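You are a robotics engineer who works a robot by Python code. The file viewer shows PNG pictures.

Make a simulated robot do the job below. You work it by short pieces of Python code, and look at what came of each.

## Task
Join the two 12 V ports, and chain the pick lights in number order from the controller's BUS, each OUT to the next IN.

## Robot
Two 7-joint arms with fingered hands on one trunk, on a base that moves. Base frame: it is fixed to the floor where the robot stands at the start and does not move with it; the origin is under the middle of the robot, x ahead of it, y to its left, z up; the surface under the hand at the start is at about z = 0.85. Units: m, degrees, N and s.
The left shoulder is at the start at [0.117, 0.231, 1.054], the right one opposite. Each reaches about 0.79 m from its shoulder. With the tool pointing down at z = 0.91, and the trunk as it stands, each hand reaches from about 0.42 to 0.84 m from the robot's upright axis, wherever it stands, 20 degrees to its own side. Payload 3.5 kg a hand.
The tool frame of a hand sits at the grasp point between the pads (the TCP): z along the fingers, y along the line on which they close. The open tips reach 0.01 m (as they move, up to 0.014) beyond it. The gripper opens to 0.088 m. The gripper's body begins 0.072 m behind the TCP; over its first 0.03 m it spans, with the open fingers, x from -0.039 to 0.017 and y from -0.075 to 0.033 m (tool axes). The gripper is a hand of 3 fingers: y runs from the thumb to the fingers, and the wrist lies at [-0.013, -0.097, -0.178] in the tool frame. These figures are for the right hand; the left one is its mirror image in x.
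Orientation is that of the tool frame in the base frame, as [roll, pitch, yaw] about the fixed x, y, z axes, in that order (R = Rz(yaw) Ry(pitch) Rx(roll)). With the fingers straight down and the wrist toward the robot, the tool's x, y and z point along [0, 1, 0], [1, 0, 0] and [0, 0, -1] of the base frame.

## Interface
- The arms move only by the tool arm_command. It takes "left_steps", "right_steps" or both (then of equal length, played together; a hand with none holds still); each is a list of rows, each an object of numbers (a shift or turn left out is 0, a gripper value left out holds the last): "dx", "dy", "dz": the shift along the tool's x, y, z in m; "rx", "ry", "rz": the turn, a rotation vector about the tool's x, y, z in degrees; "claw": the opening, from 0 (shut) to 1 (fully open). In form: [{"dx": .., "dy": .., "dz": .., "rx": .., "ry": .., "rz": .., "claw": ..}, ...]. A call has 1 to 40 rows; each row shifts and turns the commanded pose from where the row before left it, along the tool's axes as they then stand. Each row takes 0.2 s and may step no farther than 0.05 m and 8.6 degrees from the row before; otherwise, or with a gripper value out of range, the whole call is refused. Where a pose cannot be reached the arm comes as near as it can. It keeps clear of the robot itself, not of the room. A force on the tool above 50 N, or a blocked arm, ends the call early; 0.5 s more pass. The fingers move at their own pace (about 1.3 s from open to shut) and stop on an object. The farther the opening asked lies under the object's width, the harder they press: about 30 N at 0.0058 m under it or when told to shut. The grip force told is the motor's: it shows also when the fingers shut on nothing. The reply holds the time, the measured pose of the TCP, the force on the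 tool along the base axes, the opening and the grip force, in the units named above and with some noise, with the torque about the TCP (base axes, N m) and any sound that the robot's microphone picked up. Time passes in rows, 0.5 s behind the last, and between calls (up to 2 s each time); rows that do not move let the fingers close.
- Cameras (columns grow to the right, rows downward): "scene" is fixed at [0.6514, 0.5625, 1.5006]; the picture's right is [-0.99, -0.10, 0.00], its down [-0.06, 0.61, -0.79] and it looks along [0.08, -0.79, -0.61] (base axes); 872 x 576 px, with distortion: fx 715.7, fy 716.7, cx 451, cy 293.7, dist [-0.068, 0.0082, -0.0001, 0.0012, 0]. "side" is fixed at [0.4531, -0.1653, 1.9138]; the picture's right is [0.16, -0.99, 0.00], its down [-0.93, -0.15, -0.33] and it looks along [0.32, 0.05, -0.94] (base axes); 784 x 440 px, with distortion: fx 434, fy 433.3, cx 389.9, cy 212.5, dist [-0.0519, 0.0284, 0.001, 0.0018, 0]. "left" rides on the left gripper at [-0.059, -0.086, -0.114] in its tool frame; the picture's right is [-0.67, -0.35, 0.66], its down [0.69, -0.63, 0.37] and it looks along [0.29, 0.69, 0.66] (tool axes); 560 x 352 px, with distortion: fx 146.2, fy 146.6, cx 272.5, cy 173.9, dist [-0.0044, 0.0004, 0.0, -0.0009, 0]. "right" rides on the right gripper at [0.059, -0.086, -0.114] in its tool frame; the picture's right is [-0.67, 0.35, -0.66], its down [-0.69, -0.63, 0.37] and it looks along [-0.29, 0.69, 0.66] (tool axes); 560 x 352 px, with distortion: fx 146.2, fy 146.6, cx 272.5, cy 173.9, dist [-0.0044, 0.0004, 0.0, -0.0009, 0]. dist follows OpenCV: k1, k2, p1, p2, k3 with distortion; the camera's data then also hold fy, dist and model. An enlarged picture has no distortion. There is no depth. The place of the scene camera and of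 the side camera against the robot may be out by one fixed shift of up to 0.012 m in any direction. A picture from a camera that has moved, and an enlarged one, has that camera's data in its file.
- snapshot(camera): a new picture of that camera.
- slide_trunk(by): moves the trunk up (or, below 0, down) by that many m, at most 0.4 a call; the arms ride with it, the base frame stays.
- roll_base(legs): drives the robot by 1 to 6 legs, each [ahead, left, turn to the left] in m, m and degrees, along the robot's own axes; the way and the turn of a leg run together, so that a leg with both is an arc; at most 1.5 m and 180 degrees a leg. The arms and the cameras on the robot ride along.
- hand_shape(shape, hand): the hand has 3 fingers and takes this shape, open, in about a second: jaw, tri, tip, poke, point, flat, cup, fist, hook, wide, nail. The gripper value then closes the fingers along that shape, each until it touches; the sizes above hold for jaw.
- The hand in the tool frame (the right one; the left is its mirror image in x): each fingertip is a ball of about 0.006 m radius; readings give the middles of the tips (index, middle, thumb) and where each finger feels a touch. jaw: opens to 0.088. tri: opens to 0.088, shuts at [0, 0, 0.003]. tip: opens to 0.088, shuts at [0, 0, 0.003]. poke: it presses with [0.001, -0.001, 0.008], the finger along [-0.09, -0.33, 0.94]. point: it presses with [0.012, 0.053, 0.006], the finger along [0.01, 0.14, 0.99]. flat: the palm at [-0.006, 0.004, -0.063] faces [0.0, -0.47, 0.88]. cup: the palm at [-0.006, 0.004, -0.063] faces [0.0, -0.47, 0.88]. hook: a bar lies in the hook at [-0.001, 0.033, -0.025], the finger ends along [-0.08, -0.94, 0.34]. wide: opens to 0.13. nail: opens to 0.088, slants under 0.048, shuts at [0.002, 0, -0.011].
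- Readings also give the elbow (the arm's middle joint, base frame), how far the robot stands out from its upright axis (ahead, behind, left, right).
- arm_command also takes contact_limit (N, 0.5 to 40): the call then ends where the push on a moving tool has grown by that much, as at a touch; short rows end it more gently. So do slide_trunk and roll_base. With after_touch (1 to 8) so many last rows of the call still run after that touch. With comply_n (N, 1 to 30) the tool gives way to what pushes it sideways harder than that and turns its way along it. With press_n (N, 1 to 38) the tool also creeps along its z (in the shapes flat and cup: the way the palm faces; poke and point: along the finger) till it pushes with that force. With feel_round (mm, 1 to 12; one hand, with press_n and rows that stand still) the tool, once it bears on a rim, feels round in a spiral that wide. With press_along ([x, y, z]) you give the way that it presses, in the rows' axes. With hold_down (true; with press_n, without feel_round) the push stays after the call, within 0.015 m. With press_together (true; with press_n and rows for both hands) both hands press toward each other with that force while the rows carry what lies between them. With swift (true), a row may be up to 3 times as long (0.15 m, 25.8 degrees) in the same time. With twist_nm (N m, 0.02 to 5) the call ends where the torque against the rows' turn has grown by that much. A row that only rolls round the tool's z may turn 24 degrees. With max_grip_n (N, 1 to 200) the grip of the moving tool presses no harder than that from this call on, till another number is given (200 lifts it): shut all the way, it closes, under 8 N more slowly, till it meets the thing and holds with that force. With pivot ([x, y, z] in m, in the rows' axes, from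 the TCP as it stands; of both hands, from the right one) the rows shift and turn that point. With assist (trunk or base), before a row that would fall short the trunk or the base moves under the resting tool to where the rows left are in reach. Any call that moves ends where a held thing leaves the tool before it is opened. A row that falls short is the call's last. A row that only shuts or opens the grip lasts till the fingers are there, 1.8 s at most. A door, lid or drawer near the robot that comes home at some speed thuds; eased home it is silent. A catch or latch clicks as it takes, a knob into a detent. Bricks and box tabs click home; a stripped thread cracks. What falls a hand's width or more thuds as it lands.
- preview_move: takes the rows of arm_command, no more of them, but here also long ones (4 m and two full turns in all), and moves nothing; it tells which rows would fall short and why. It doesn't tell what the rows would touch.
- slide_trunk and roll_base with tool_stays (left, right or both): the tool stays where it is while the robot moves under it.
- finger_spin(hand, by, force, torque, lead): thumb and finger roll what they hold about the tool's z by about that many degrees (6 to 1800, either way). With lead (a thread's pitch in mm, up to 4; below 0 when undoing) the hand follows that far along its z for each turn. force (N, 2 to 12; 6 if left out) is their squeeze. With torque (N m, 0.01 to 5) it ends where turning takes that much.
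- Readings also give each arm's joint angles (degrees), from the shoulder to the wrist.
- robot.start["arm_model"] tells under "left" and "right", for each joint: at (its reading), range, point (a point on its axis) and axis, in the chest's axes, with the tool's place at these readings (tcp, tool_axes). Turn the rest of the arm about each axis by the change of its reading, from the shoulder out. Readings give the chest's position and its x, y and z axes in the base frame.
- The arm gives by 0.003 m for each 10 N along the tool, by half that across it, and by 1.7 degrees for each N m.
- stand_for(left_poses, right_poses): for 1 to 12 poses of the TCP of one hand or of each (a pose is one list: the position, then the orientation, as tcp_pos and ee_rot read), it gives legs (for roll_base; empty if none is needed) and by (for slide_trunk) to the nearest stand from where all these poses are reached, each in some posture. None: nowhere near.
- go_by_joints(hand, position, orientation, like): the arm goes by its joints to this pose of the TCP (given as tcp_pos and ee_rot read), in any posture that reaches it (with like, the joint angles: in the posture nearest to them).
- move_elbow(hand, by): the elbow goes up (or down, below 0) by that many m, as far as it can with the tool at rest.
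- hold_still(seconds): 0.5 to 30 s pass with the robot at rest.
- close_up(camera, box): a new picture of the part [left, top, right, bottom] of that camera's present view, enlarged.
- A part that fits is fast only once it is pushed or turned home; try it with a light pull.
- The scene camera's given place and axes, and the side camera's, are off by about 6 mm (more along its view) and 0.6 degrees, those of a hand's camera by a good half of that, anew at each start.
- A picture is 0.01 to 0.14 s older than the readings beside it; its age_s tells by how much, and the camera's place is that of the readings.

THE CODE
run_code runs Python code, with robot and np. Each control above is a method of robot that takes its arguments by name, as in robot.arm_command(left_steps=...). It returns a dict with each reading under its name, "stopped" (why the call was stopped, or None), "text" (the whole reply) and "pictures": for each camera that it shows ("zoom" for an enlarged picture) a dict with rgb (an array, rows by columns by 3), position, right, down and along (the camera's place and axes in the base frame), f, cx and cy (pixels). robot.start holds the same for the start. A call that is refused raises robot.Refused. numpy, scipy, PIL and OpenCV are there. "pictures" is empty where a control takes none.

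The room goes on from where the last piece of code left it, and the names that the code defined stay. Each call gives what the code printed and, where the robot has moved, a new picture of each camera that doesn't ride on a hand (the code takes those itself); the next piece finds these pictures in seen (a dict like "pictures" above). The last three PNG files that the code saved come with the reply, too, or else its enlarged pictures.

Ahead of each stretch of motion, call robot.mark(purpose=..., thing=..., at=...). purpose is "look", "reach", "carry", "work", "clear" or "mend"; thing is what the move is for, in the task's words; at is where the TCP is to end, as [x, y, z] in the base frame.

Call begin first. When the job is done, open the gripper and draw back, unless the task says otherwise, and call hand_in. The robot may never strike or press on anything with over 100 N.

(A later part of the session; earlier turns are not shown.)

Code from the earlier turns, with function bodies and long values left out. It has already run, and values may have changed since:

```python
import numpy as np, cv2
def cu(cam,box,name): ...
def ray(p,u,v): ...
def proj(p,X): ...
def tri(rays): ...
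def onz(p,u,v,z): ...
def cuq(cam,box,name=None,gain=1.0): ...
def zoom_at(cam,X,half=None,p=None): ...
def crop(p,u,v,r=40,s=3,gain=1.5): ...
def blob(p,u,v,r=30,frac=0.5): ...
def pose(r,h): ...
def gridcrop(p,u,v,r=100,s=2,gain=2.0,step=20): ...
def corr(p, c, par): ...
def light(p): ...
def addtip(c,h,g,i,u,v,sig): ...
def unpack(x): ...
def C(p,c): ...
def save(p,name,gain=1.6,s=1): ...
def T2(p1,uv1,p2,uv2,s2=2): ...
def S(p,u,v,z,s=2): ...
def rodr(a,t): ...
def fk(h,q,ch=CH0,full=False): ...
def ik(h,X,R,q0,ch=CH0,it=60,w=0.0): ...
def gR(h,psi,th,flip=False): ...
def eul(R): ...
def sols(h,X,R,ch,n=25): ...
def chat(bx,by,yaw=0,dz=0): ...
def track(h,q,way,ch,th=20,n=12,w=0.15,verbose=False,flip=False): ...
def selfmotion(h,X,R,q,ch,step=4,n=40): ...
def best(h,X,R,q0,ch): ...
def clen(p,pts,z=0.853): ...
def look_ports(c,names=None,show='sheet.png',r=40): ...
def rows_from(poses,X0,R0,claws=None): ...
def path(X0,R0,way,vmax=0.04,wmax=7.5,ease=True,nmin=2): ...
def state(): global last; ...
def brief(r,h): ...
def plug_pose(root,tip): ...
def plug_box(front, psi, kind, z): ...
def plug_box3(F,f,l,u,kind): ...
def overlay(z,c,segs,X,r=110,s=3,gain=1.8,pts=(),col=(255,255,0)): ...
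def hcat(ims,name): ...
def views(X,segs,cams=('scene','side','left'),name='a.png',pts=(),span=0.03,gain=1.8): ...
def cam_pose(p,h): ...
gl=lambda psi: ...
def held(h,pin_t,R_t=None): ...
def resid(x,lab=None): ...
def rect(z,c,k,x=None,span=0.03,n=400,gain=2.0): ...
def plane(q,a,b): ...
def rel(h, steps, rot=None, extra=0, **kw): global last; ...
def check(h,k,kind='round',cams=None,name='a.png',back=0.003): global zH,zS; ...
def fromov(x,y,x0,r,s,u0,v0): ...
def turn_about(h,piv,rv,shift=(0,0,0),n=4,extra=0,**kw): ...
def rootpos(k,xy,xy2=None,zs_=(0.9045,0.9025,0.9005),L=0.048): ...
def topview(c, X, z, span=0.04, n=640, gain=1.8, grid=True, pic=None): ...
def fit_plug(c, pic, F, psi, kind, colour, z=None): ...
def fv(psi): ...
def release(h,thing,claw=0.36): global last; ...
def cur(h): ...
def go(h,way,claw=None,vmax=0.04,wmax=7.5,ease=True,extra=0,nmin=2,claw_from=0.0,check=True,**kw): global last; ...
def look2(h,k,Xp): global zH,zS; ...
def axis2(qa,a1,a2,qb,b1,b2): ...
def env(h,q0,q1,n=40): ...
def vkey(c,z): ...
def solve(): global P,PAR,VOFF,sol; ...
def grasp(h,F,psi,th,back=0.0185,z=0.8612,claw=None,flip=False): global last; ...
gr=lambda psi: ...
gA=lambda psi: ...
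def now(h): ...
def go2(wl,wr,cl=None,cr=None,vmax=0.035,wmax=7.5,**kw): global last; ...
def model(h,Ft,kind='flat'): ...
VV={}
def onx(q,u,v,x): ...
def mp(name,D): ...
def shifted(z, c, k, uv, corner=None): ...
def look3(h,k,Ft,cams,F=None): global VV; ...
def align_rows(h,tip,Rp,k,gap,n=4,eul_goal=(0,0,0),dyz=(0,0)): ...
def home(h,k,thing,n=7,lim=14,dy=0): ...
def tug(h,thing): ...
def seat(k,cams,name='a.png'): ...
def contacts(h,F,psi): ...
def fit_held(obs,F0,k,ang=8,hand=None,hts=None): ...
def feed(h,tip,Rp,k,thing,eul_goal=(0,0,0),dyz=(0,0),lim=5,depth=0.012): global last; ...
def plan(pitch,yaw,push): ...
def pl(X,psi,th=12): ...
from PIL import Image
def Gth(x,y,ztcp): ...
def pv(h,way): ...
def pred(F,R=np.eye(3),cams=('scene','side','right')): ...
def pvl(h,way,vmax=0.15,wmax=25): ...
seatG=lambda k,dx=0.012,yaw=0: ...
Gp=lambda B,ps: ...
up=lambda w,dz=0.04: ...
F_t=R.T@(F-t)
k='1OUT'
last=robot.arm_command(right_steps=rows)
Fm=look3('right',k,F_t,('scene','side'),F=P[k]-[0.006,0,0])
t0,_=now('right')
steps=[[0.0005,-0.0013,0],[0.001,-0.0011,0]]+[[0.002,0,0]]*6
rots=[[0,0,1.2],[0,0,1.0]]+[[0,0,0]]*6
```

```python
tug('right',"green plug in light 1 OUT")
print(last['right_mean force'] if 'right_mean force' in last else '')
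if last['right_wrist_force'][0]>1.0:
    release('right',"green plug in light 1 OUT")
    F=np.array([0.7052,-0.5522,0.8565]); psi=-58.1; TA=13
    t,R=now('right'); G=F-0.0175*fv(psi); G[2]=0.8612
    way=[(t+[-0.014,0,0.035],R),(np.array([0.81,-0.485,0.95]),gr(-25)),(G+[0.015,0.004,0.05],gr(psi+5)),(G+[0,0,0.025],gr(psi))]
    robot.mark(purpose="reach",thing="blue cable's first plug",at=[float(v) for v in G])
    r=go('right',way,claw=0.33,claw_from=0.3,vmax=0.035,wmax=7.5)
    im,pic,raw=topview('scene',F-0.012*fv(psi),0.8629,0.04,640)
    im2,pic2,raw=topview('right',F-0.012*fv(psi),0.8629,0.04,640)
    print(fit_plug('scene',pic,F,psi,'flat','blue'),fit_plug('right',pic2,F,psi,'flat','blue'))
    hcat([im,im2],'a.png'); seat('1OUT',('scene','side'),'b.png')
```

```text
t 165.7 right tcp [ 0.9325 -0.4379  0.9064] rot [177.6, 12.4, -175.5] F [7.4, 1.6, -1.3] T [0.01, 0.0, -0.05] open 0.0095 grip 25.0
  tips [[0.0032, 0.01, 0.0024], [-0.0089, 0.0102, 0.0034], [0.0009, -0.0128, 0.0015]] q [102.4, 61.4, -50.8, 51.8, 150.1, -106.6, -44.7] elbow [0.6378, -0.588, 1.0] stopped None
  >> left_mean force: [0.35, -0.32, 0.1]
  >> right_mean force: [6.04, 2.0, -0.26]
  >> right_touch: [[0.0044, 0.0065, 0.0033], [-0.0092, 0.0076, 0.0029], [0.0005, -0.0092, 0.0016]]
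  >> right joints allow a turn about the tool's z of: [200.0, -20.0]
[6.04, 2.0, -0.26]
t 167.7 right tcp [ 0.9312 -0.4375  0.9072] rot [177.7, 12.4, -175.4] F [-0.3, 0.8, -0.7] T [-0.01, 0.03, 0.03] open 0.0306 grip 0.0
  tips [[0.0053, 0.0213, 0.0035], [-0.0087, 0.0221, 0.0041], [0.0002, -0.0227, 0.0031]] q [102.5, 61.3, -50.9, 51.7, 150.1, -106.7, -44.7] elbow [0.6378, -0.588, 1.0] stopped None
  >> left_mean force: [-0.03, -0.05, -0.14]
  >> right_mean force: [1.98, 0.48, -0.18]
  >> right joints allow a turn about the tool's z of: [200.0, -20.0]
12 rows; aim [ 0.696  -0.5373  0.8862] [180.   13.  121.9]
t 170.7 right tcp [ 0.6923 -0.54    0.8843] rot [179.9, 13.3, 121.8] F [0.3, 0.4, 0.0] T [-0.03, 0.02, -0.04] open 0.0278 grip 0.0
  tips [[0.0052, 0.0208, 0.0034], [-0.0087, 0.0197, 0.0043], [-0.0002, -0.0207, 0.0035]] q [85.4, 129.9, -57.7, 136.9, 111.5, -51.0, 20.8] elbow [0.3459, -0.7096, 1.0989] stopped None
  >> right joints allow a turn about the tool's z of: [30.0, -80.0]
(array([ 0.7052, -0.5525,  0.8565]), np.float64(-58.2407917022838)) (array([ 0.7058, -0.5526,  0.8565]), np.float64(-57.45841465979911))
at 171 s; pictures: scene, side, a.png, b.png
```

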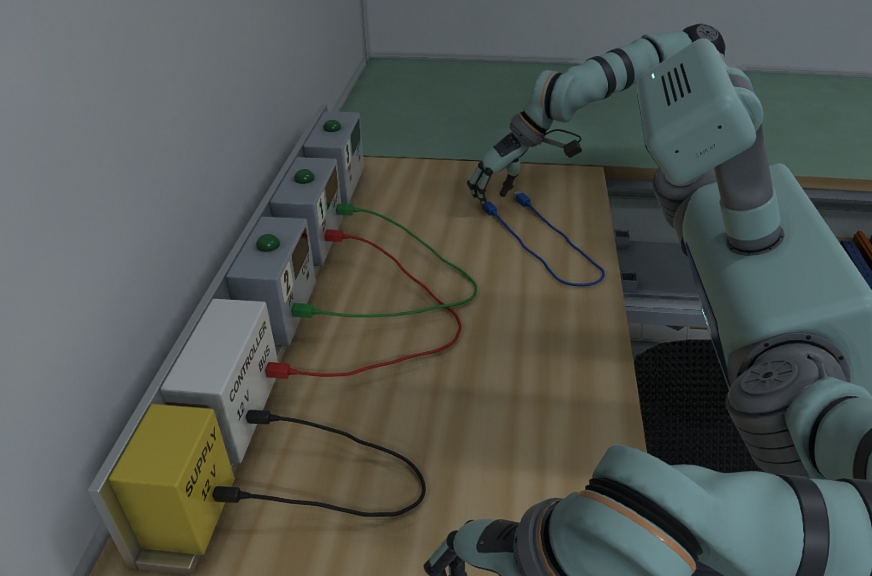

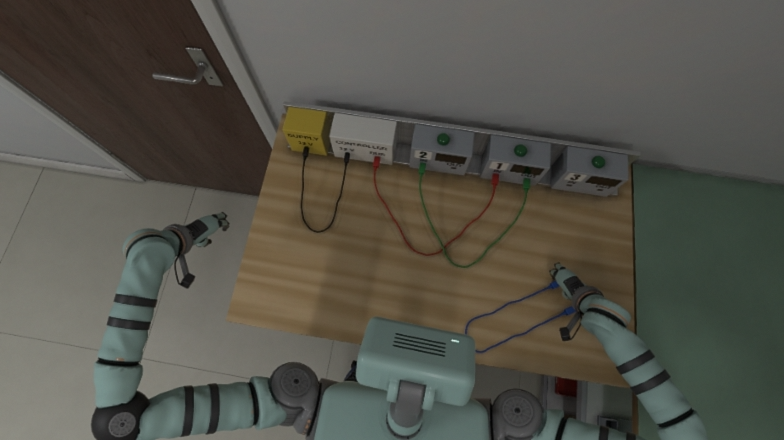

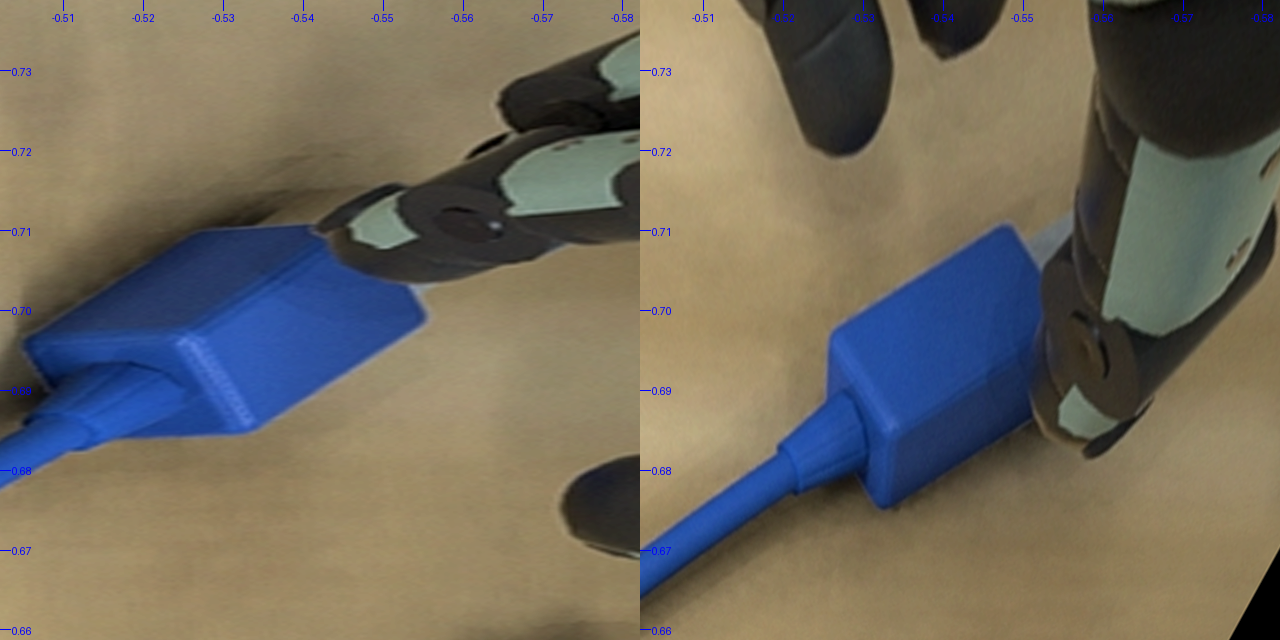

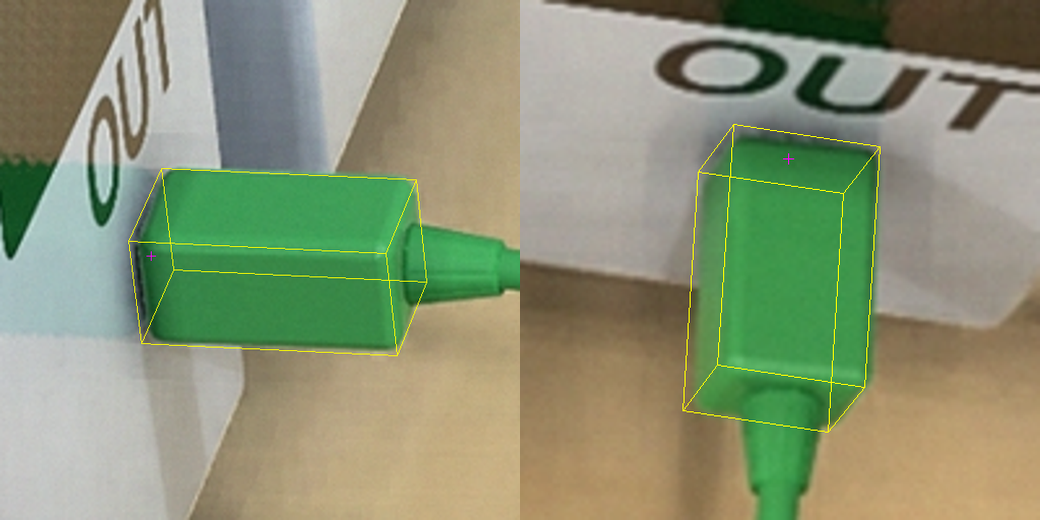

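```python
ims=[]
for kk in ['BUS','2IN','1IN','1OUT']:
    z=zoom_at('scene',P[kk]-[0.01,0,0]); q=C(z,'scene'); ppm=q['f']/((P[kk]-q['position'])@q['along'])
    im=overlay(z,'scene',[],P[kk]-[0.003,0,0],int(0.012*ppm),8,2.4).resize((400,400),Image.LANCZOS); ims.append(im)
hcat(ims,'a.png')
ims=[]
for kk in ['BUS','2IN','1IN','1OUT']:
    z=zoom_at('side',P[kk]-[0.01,0,0]); q=C(z,'side'); ppm=q['f']/((P[kk]-q['position'])@q['along'])
    im=overlay(z,'side',[],P[kk]-[0.003,0,0],int(0.014*ppm),8,2.4).resize((400,400),Image.LANCZOS); ims.append(im)
hcat(ims,'b.png')
for kk,col in [('BUS','red'),('2IN','green'),('1IN','red'),('1OUT','green')]:
    out=[]
    for c in ('scene','side'):
        z=zoom_at(c,P[kk]-[0.012,0,0]); f_,p_=fit_plug(c,z,P[kk]-[0.001,0,0],0,'flat',col,z=P[kk][2]); out.append((((P[kk]-f_)*1000).round(2)[:2].tolist(),round(float(p_),1)))
    print(kk,out)
```

```text
BUS [([0.45, -0.24], -1.9), ([0.41, -0.43], 0.6)]
2IN [([0.27, -0.34], -1.8), ([0.21, -0.24], -0.4)]
1IN [([0.3, -0.32], -1.3), ([0.18, -0.07], -0.6)]
1OUT [([0.29, 0.17], 1.5), ([0.29, 0.21], 1.2)]
at 171 s; pictures: a.png, b.png
```

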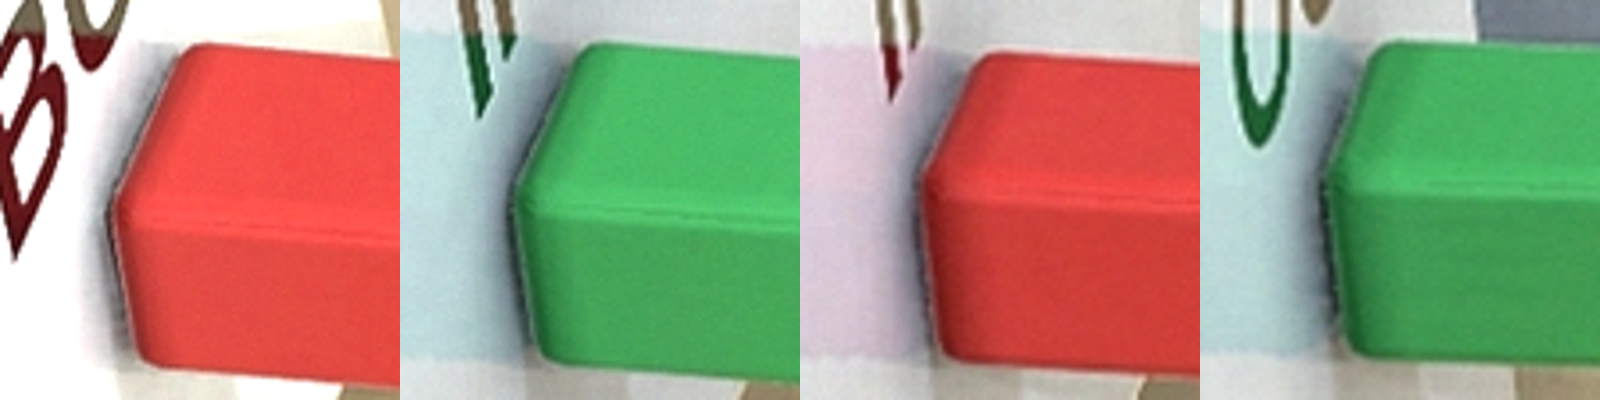

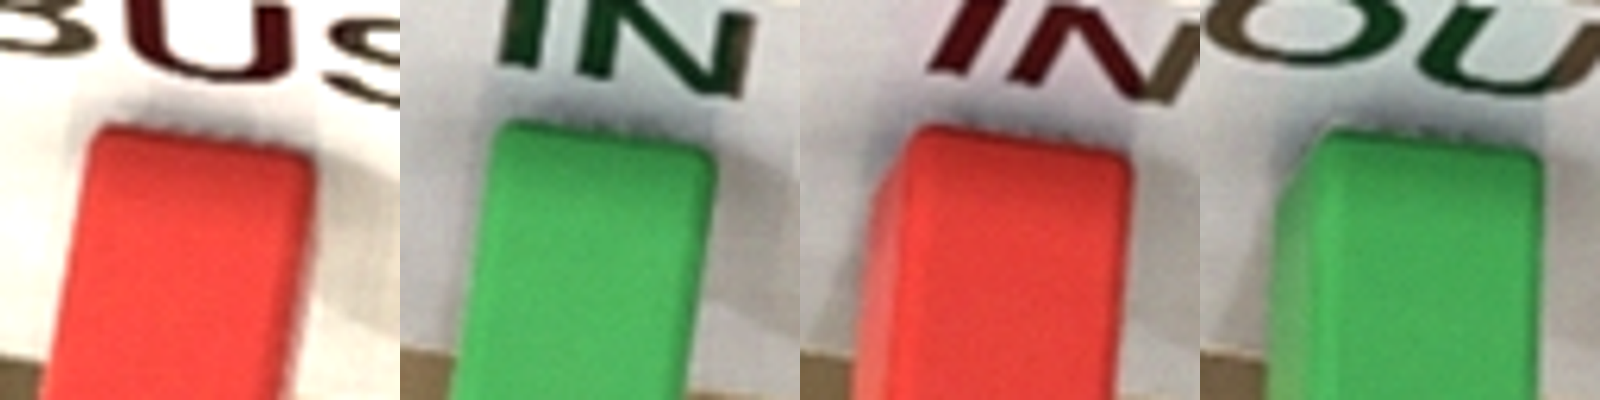

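```python
F=np.array([0.7054,-0.5525,0.8565]); psi=-58.0
grasp('right',F,psi,TA,back=0.0177,z=0.8615)
im,pic,raw=topview('scene',F-0.012*fv(psi),0.8629,0.04,640)
im2,pic2,raw=topview('right',F-0.012*fv(psi),0.8629,0.04,640)
im3,pic3,raw=topview('side',F-0.012*fv(psi),0.8629,0.04,640)
for c,p_ in (('scene',pic),('right',pic2),('side',pic3)): print(c,fit_plug(c,p_,F,psi,'flat','blue'))
contacts('right',F,psi)
hcat([im,im2],'a.png'); im3.save('b.png')
```

```text
3 rows; aim [ 0.696  -0.5375  0.8615] [180.  13. 122.]
t 172.0 right tcp [ 0.6962 -0.5366  0.8634] rot [179.8, 12.7, 121.9] F [-0.8, -0.2, 0.1] T [0.0, -0.03, 0.0] open 0.0278 grip 0.1
  tips [[0.0052, 0.0208, 0.0034], [-0.0087, 0.0197, 0.0043], [-0.0002, -0.0207, 0.0035]] q [83.1, 128.3, -59.8, 138.1, 104.9, -47.1, 23.5] elbow [0.352, -0.7091, 1.0968] stopped None
  >> right joints allow a turn about the tool's z of: [20.0, -80.0]
t 173.4 right tcp [ 0.6962 -0.5367  0.8635] rot [179.8, 12.7, 121.9] F [0.3, -0.4, 0.3] T [-0.04, 0.0, 0.0] open 0.0095 grip 24.7
  tips [[0.005, 0.0111, 0.0032], [-0.0096, 0.0108, 0.0038], [-0.0006, -0.0106, 0.0021]] q [83.1, 128.3, -59.8, 138.1, 104.9, -47.1, 23.5] elbow [0.352, -0.7091, 1.0968] stopped None
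  >> left_mean force: [0.02, -0.05, -0.09]
  >> right_mean force: [0.07, -0.1, 0.21]
  >> right_touch: [[0.0052, 0.0087, 0.0027], [-0.0092, 0.0078, 0.0034], [0.0005, -0.0083, 0.0019]]
  >> right joints allow a turn about the tool's z of: [20.0, -80.0]
scene (array([ 0.6955, -0.5559,  0.8565]), np.float64(-80.87567456969418))
right (array([ 0.7067, -0.5523,  0.8565]), np.float64(-58.24972447986461))
side (array([ 0.704 , -0.5528,  0.8565]), np.float64(-60.26828941971773))
tips in plug frame mm [[-22.5, 12.1, 2.3], [-8.1, 11.8, 4.9], [-17.3, -9.6, 4.5]]
touch [[-22.8, 9.7, 2.7], [-8.6, 8.8, 5.2], [-18.4, -7.3, 4.5]]
at 173 s; pictures: scene, side, a.png, b.png
```

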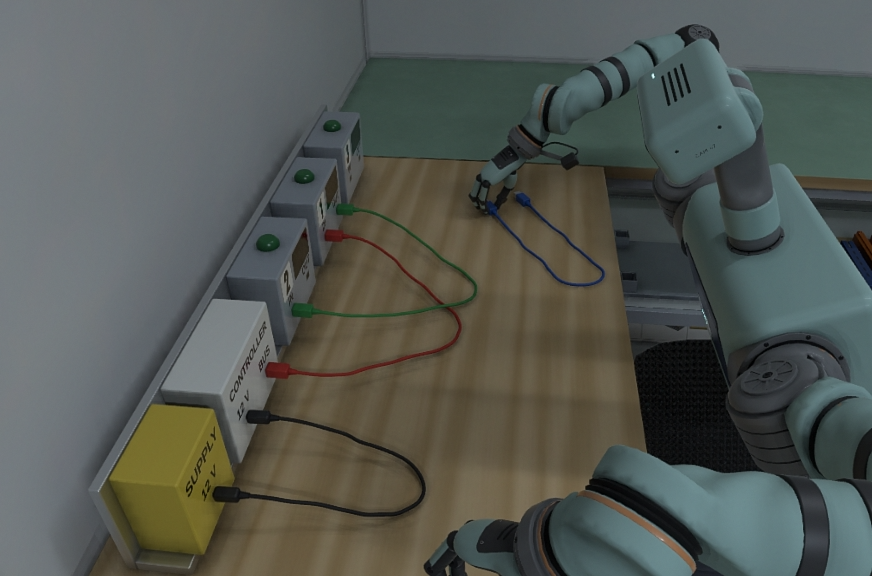

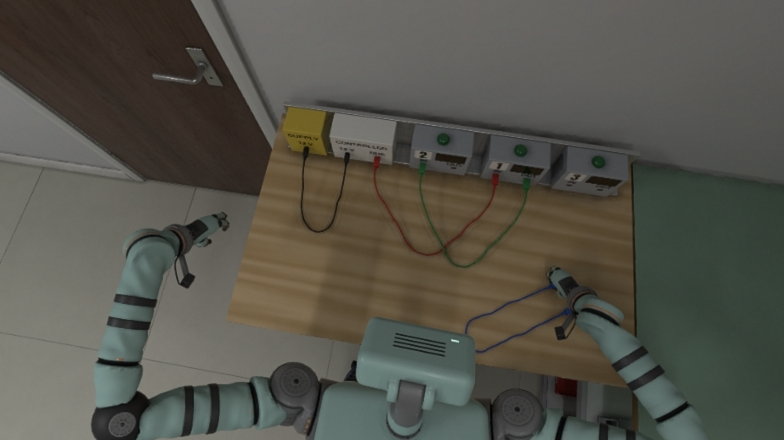

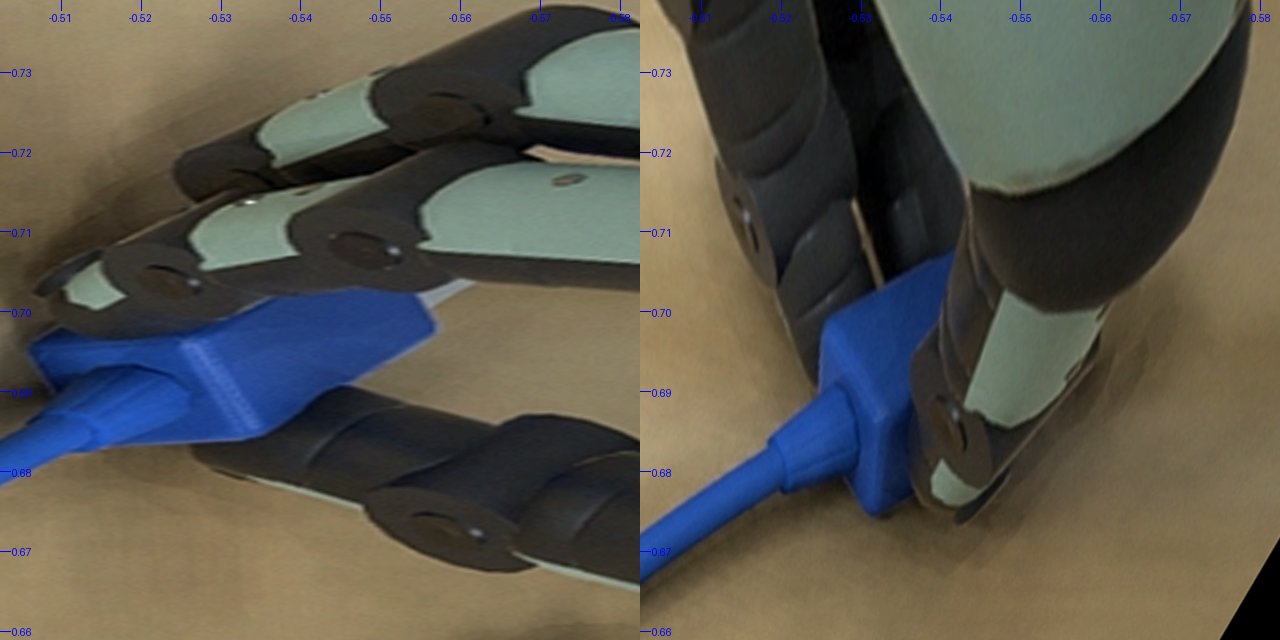

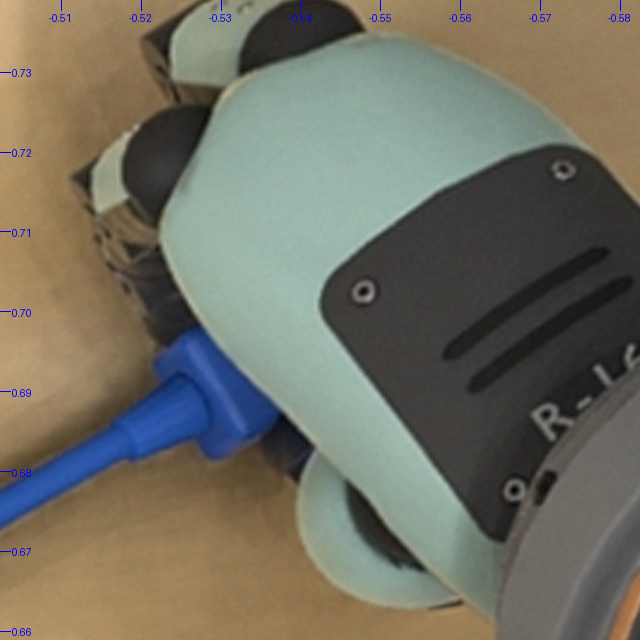

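```python
t,R=pose(last,'right')
robot.mark(purpose="mend",thing="lower the grip on the blue cable's first plug",at=[float(v) for v in t+[0,0,-0.002]])
v=R.T@[0,0,-0.002]
last=robot.arm_command(right_steps=[dict(claw=0.25),dict(dx=float(v[0]),dy=float(v[1]),dz=float(v[2])),dict(dx=0.0)]); brief(last,'right')
contacts('right',F,psi)
```

```text
t 175.7 right tcp [ 0.6961 -0.5373  0.8606] rot [179.8, 12.7, 121.8] F [0.2, -0.6, 1.7] T [0.01, 0.0, -0.01] open 0.0232 grip 0.0
  tips [[0.0053, 0.0154, 0.0025], [-0.0089, 0.0167, 0.0047], [0.0002, -0.018, 0.0018]] q [82.9, 128.0, -59.9, 137.9, 104.2, -46.8, 23.7] elbow [0.355, -0.7099, 1.0978] stopped None
  >> right_touch: [[0.0094, 0.0174, 0.0091], -, -]
  >> right joints allow a turn about the tool's z of: [20.0, -80.0]
tips in plug frame mm [[-22.5, 16.7, -0.2], [-8.1, 18.0, 0.7], [-17.7, -16.7, 1.4]]
touch [[-25.0, 18.8, -7.6]]
at 176 s; pictures: scene, side
```

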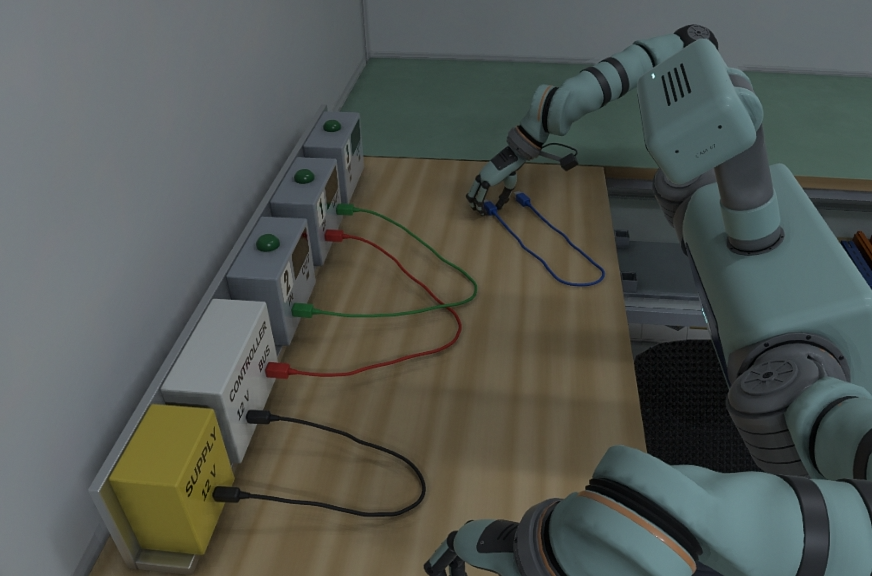

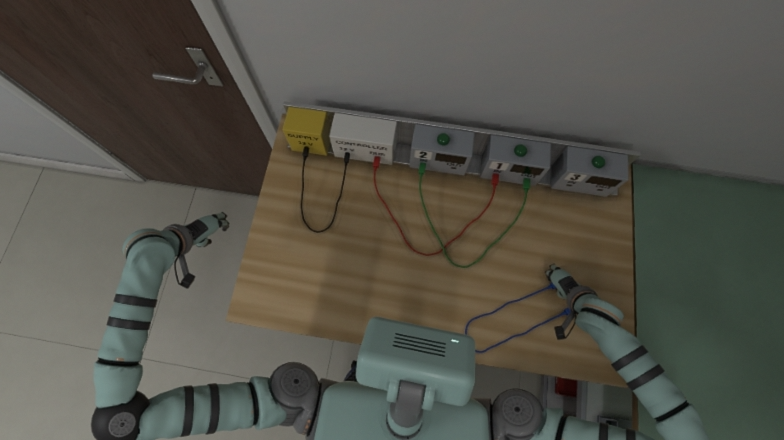

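```python
last=robot.arm_command(right_steps=[dict(dz=-0.0005,claw=0.0),dict(claw=0.0),dict(claw=0.0)],max_grip_n=25); brief(last,'right')
im,pic,raw=topview('scene',F-0.012*fv(psi),0.8629,0.04,640)
im2,pic2,raw=topview('right',F-0.012*fv(psi),0.8629,0.04,640)
contacts('right',F,psi)
hcat([im,im2],'a.png')
```

```text
t 177.2 right tcp [ 0.6959 -0.5371  0.8623] rot [179.8, 12.7, 121.9] F [0.9, -0.6, 1.4] T [0.01, -0.01, -0.02] open 0.0086 grip 25.3
  tips [[0.0073, 0.0112, 0.0029], [-0.0112, 0.0096, 0.0035], [0.0013, -0.0122, 0.002]] q [82.9, 128.0, -59.8, 138.0, 104.4, -47.0, 23.8] elbow [0.355, -0.7099, 1.0978] stopped None
  >> left_mean force: [-0.18, 0.0, -0.4]
  >> right_mean force: [0.4, 0.19, 1.7]
  >> right_touch: [[0.0083, 0.0076, 0.0043], [-0.0112, 0.0069, 0.003], [-0.0002, -0.0074, 0.0016]]
  >> right joints allow a turn about the tool's z of: [20.0, -80.0]
tips in plug frame mm [[-24.1, 12.2, 0.7], [-5.9, 10.6, 4.2], [-18.4, -11.2, 2.8]]
touch [[-24.7, 8.6, -0.9], [-6.0, 7.9, 4.7], [-17.1, -6.4, 3.6]]
at 177 s; pictures: scene, side, a.png
```

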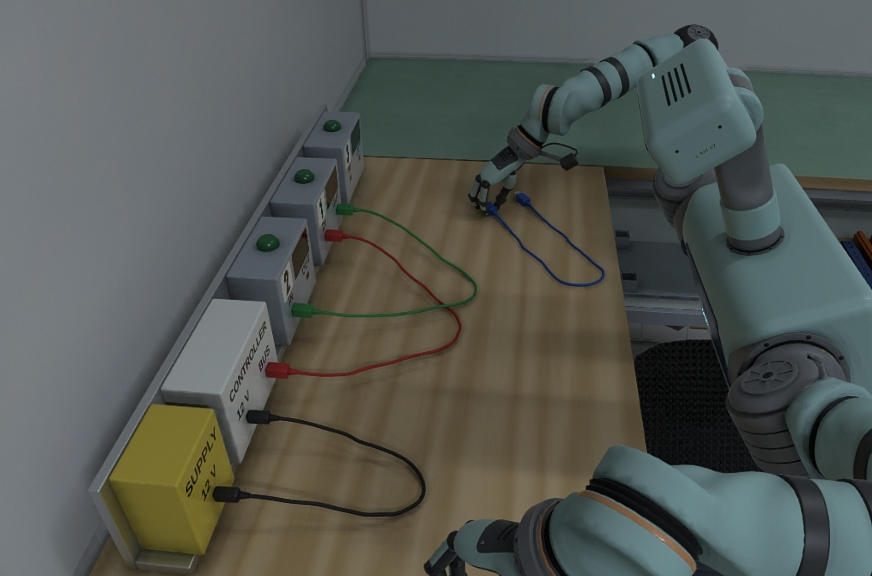

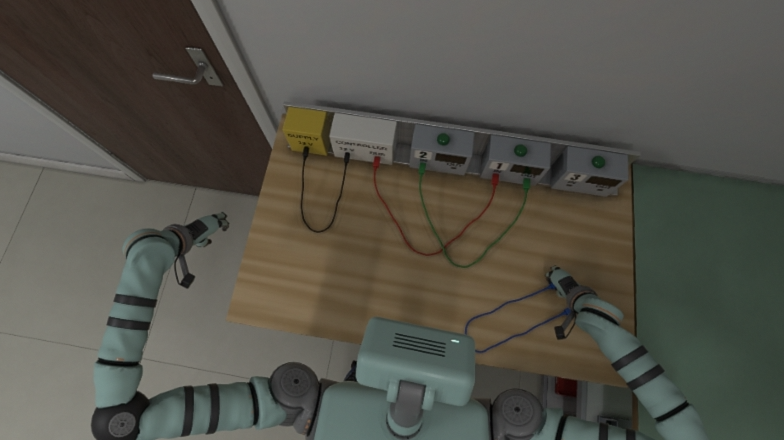

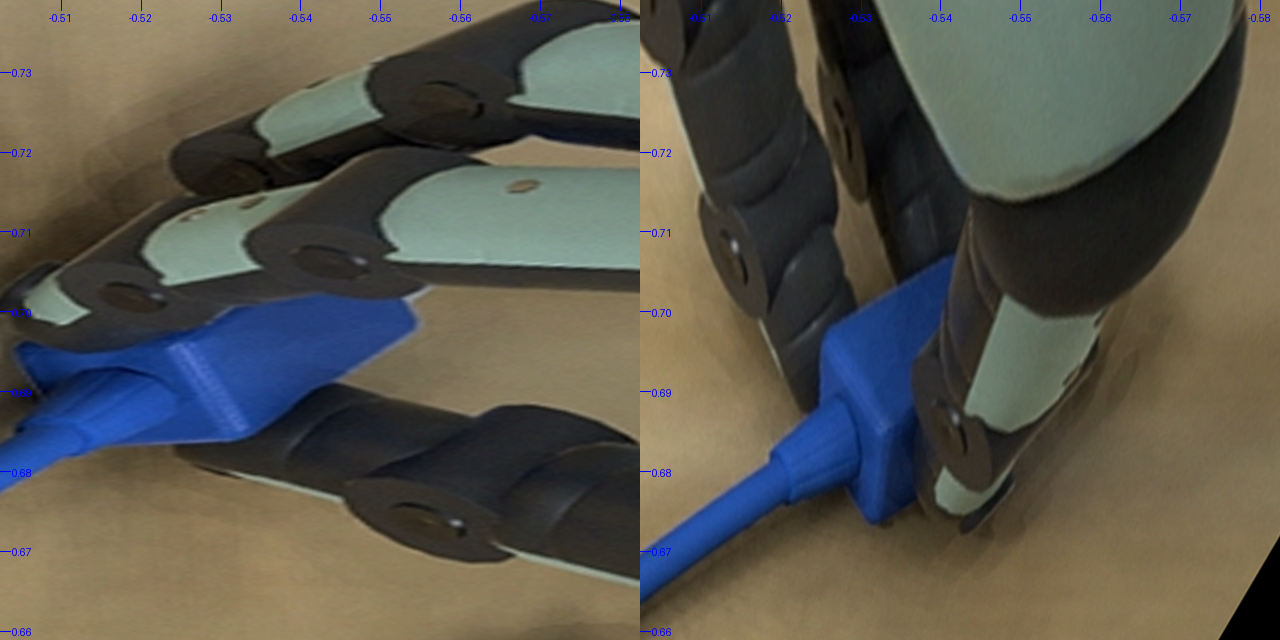

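```python
k='2OUT'; F=np.array([0.7043,-0.5523,0.8565]); psi=-59
t,R=now('right'); F_t=R.T@(F-t); print(F_t); Rg=gR('right',1.5,12.7)
pre=P[k]-[0.024,0,0]-Rg@F_t+[0,0.001,0]
robot.mark(purpose="carry",thing="blue cable's first plug to light 2 OUT",at=[float(v) for v in pre])
r=go('right',[(t+[0.003,0.004,0.035],gr(-56)),(np.array([0.76,-0.39,0.955]),gr(-28)),(pre+[-0.045,-0.012,0.018],gr(-4)),(pre,Rg)],vmax=0.03,wmax=7.5)
Fm=look3('right',k,F_t,('scene','side'))
pred(Fm)
hcat([gridcrop(VV['scene'],430,325,57,7,2.4,10),gridcrop(VV['side'],383,295,33,12,2.2,10)],'a.png')
hcat([gridcrop(VV['right'],215,75,57,7,2.4,10),gridcrop(VV['right'],295,220,50,8,2.4,10)],'b.png')
```

```text
[-0.0153 -0.0018  0.0087]
16 rows; aim [ 0.9075 -0.2451  0.9078] [-180.    12.7 -178.5]
t 181.2 right tcp [ 0.9069 -0.244   0.9064] rot [-179.5, 12.7, -178.6] F [0.0, 0.0, -0.5] T [-0.02, 0.01, -0.01] open 0.0045 grip 17.1
  tips [[0.0052, 0.0071, 0.0036], [-0.0101, 0.0115, 0.0048], [-0.0056, -0.0098, 0.0029]] q [104.9, 45.3, -47.9, 67.5, 126.1, -93.1, -20.2] elbow [0.6733, -0.514, 0.9819] stopped None
  >> right_touch: [[0.0028, 0.007, 0.0049], [-0.0104, 0.0088, 0.0054], [-0.0057, -0.0061, 0.0015]]
  >> right joints allow a turn about the tool's z of: [180.0, -40.0]
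scene px/mm 4.16 port [[397.2447 315.2778]]
side px/mm 2.33 port [[405.201  186.5843]]
right [[318.4663 224.5795]]
scene {'ctl': (440.0, 330.6), 'ctr': (452.1, 302.4), 'cbl': (443.8, 355.8), 'cbr': (455.8, 327.5), 'ftl': (483.9, 329.5), 'ftr': (498.4, 294.3), 'fbl': (489.6, 368.9), 'fbr': (504.0, 333.6), 'rtl': (592.9, 335.4), 'rtr': (606.3, 300.1), 'rbl': (597.8, 374.9), 'rbr': (611.1, 339.4), 'root': (645.2, 339.7)}
side {'ctl': (383.4, 208.9), 'ctr': (410.6, 212.9), 'cbl': (381.1, 216.1), 'cbr': (408.1, 220.1), 'ftl': (377.7, 230.4), 'ftr': (411.7, 235.5), 'fbl': (374.1, 241.6), 'fbr': (407.7, 246.6), 'rtl': (370.4, 287.4), 'rtr': (404.7, 292.5), 'rbl': (366.9, 298.1), 'rbr': (400.7, 303.2), 'root': (382.8, 318.2)}
right {'ctl': (311.2, 162.7), 'ctr': (294.1, 202.3), 'cbl': (287.1, 164.4), 'cbr': (269.3, 203.0), 'ftl': (297.0, 125.6), 'ftr': (273.9, 174.7), 'fbl': (259.3, 129.9), 'fbr': (234.8, 177.1), 'rtl': (237.3, 43.5), 'rtr': (208.0, 90.3), 'rbl': (199.7, 51.6), 'rbr': (169.2, 96.9), 'root': (176.1, 34.2)}
at 181 s; pictures: scene, side, a.png, b.png
```

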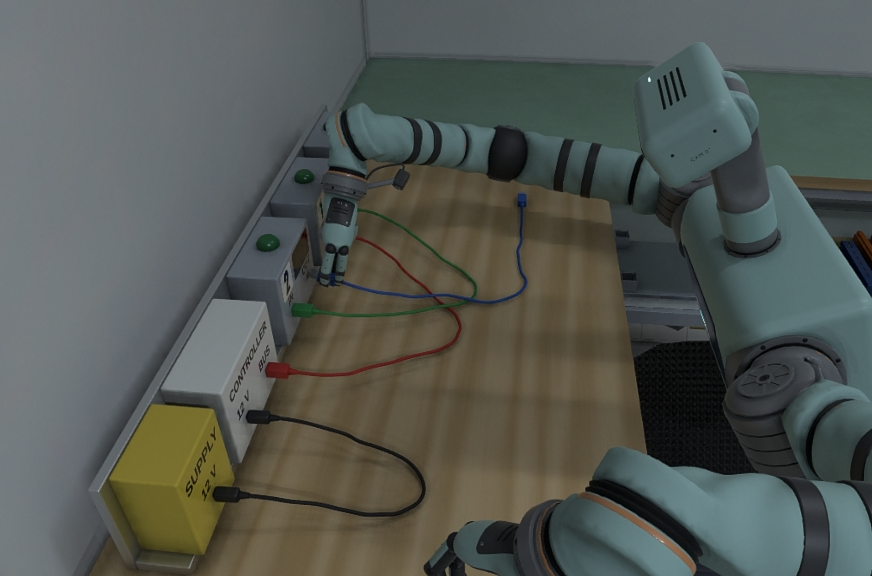

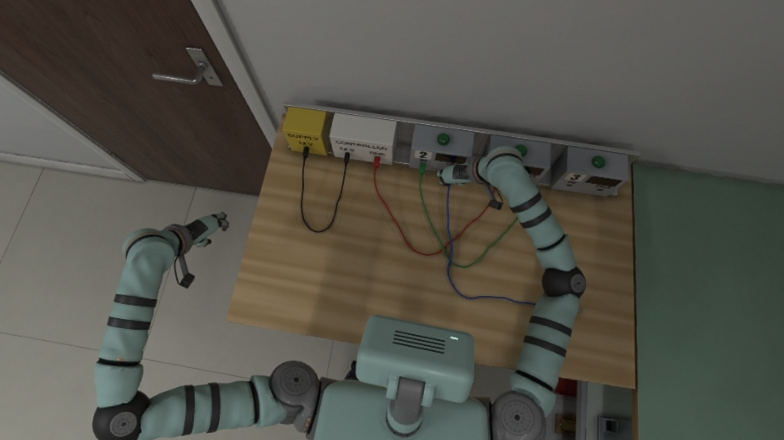

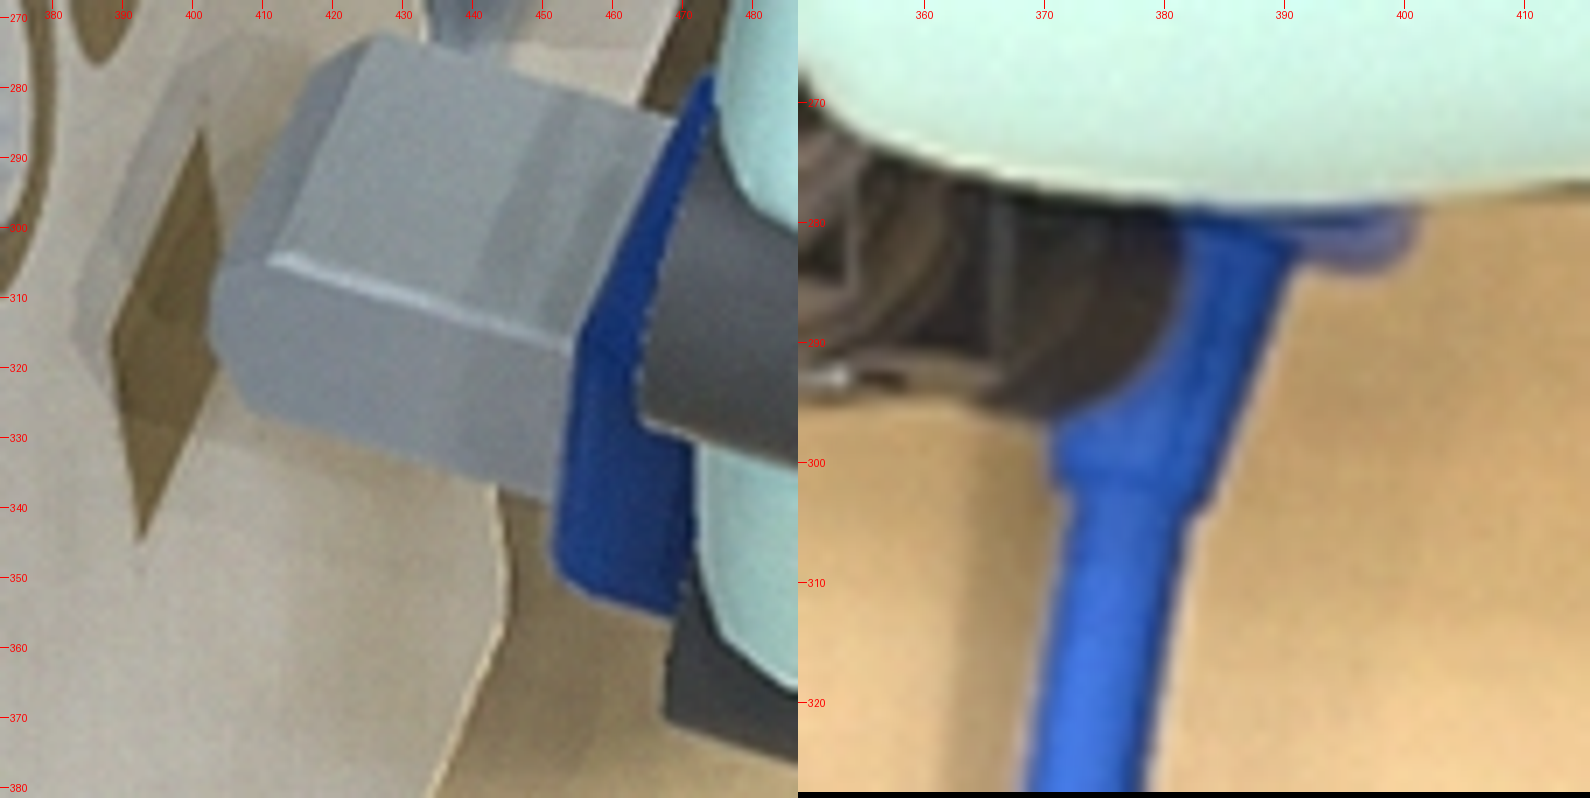

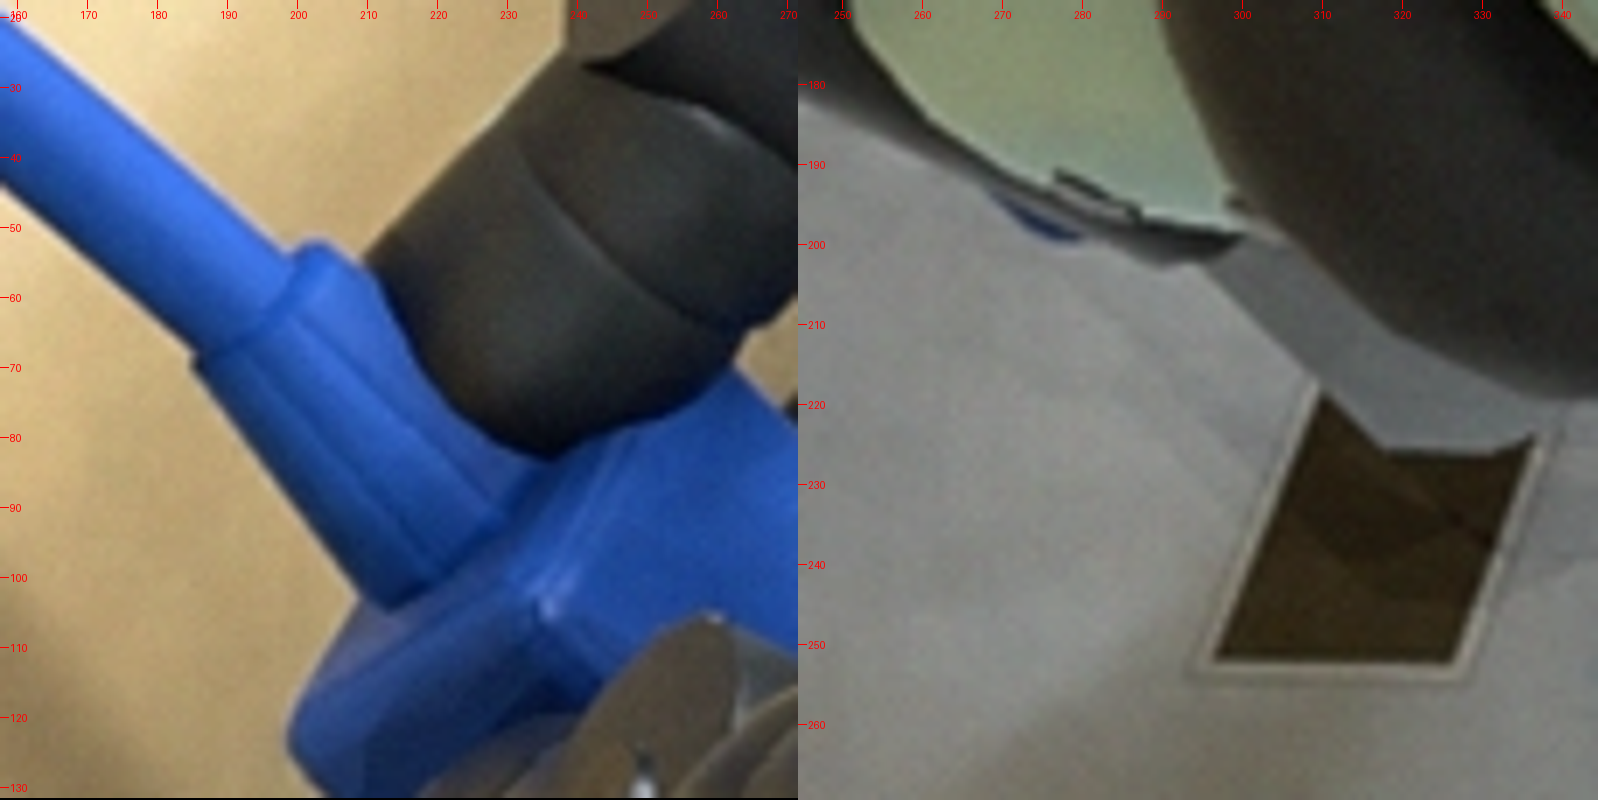

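```python
qs=shifted(VV['scene'],'scene',k,(396.8,315.3)); qh=shifted(VV['right'],'right',k,(296.3,252),'br'); qd=C(VV['side'],'side')
obs=[(qs,.0003,dict(ctl=(410.7,304.5),ctr=(426,272.5),cbl=(408,326.3),fbl=(452,352),ftl=(455.5,315),ftr=(473.5,277.5))),
     (qh,.0005,dict(rtr=(234.5,104.5),rbr=(198,123),root=(193.5,60.5),cbr=(318,225.5))),
     (qd,.0005,dict(rbr=(399.5,283.5),root=(377.3,302.5)))]
Fh,Rp,tip,D=fit_held(obs,Fm+[0.007,0,0],k,ang=20)
t,R=now('right'); T=np.array(last['right_fingertips'])@R.T+t; print(((T-Fh)@Rp*1000).round(1), ((t-Fh)@Rp*1000).round(1))
segs=plug_box3(Fh,Rp[:,0],Rp[:,1],Rp[:,2],'flat')
views(Fh-0.012*Rp[:,0],segs,cams=('scene','side','right'),name='a.png',span=0.035,gain=2.2)
views(Fh-0.012*Rp[:,0],[],cams=('scene','right','left'),name='b.png',span=0.045,gain=2.2);
```

```text
scene shift mm [-0.1 -0.  -0. ]
right shift mm [-0.8  0.7 -0.4]
roll,pitch(down),yaw [ -6.4 -14.3  -2.7] +- [1.8 0.9 0.7] port - tip end mm [ 5.4 -2.9 -7.6] +- [0.2 0.3 0.3] chi2 5.6 21
[-0.2  0.2 -0.3  0.2 -0.   0.2 -0.5 -1.2 -0.1  0.3  0.1 -0.9 -1.  -0.2 -0.2 -0.1  0.1 -0.4 -0.3 -0.3 -0.1  0.3  0.1  0.3]
[[-28.9   5.8   2.1]
 [-14.   11.4   1.1]
 [-17.  -10.2   0.6]] [-23.2  -1.3   4.7]
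at 181 s; pictures: a.png, b.png
```

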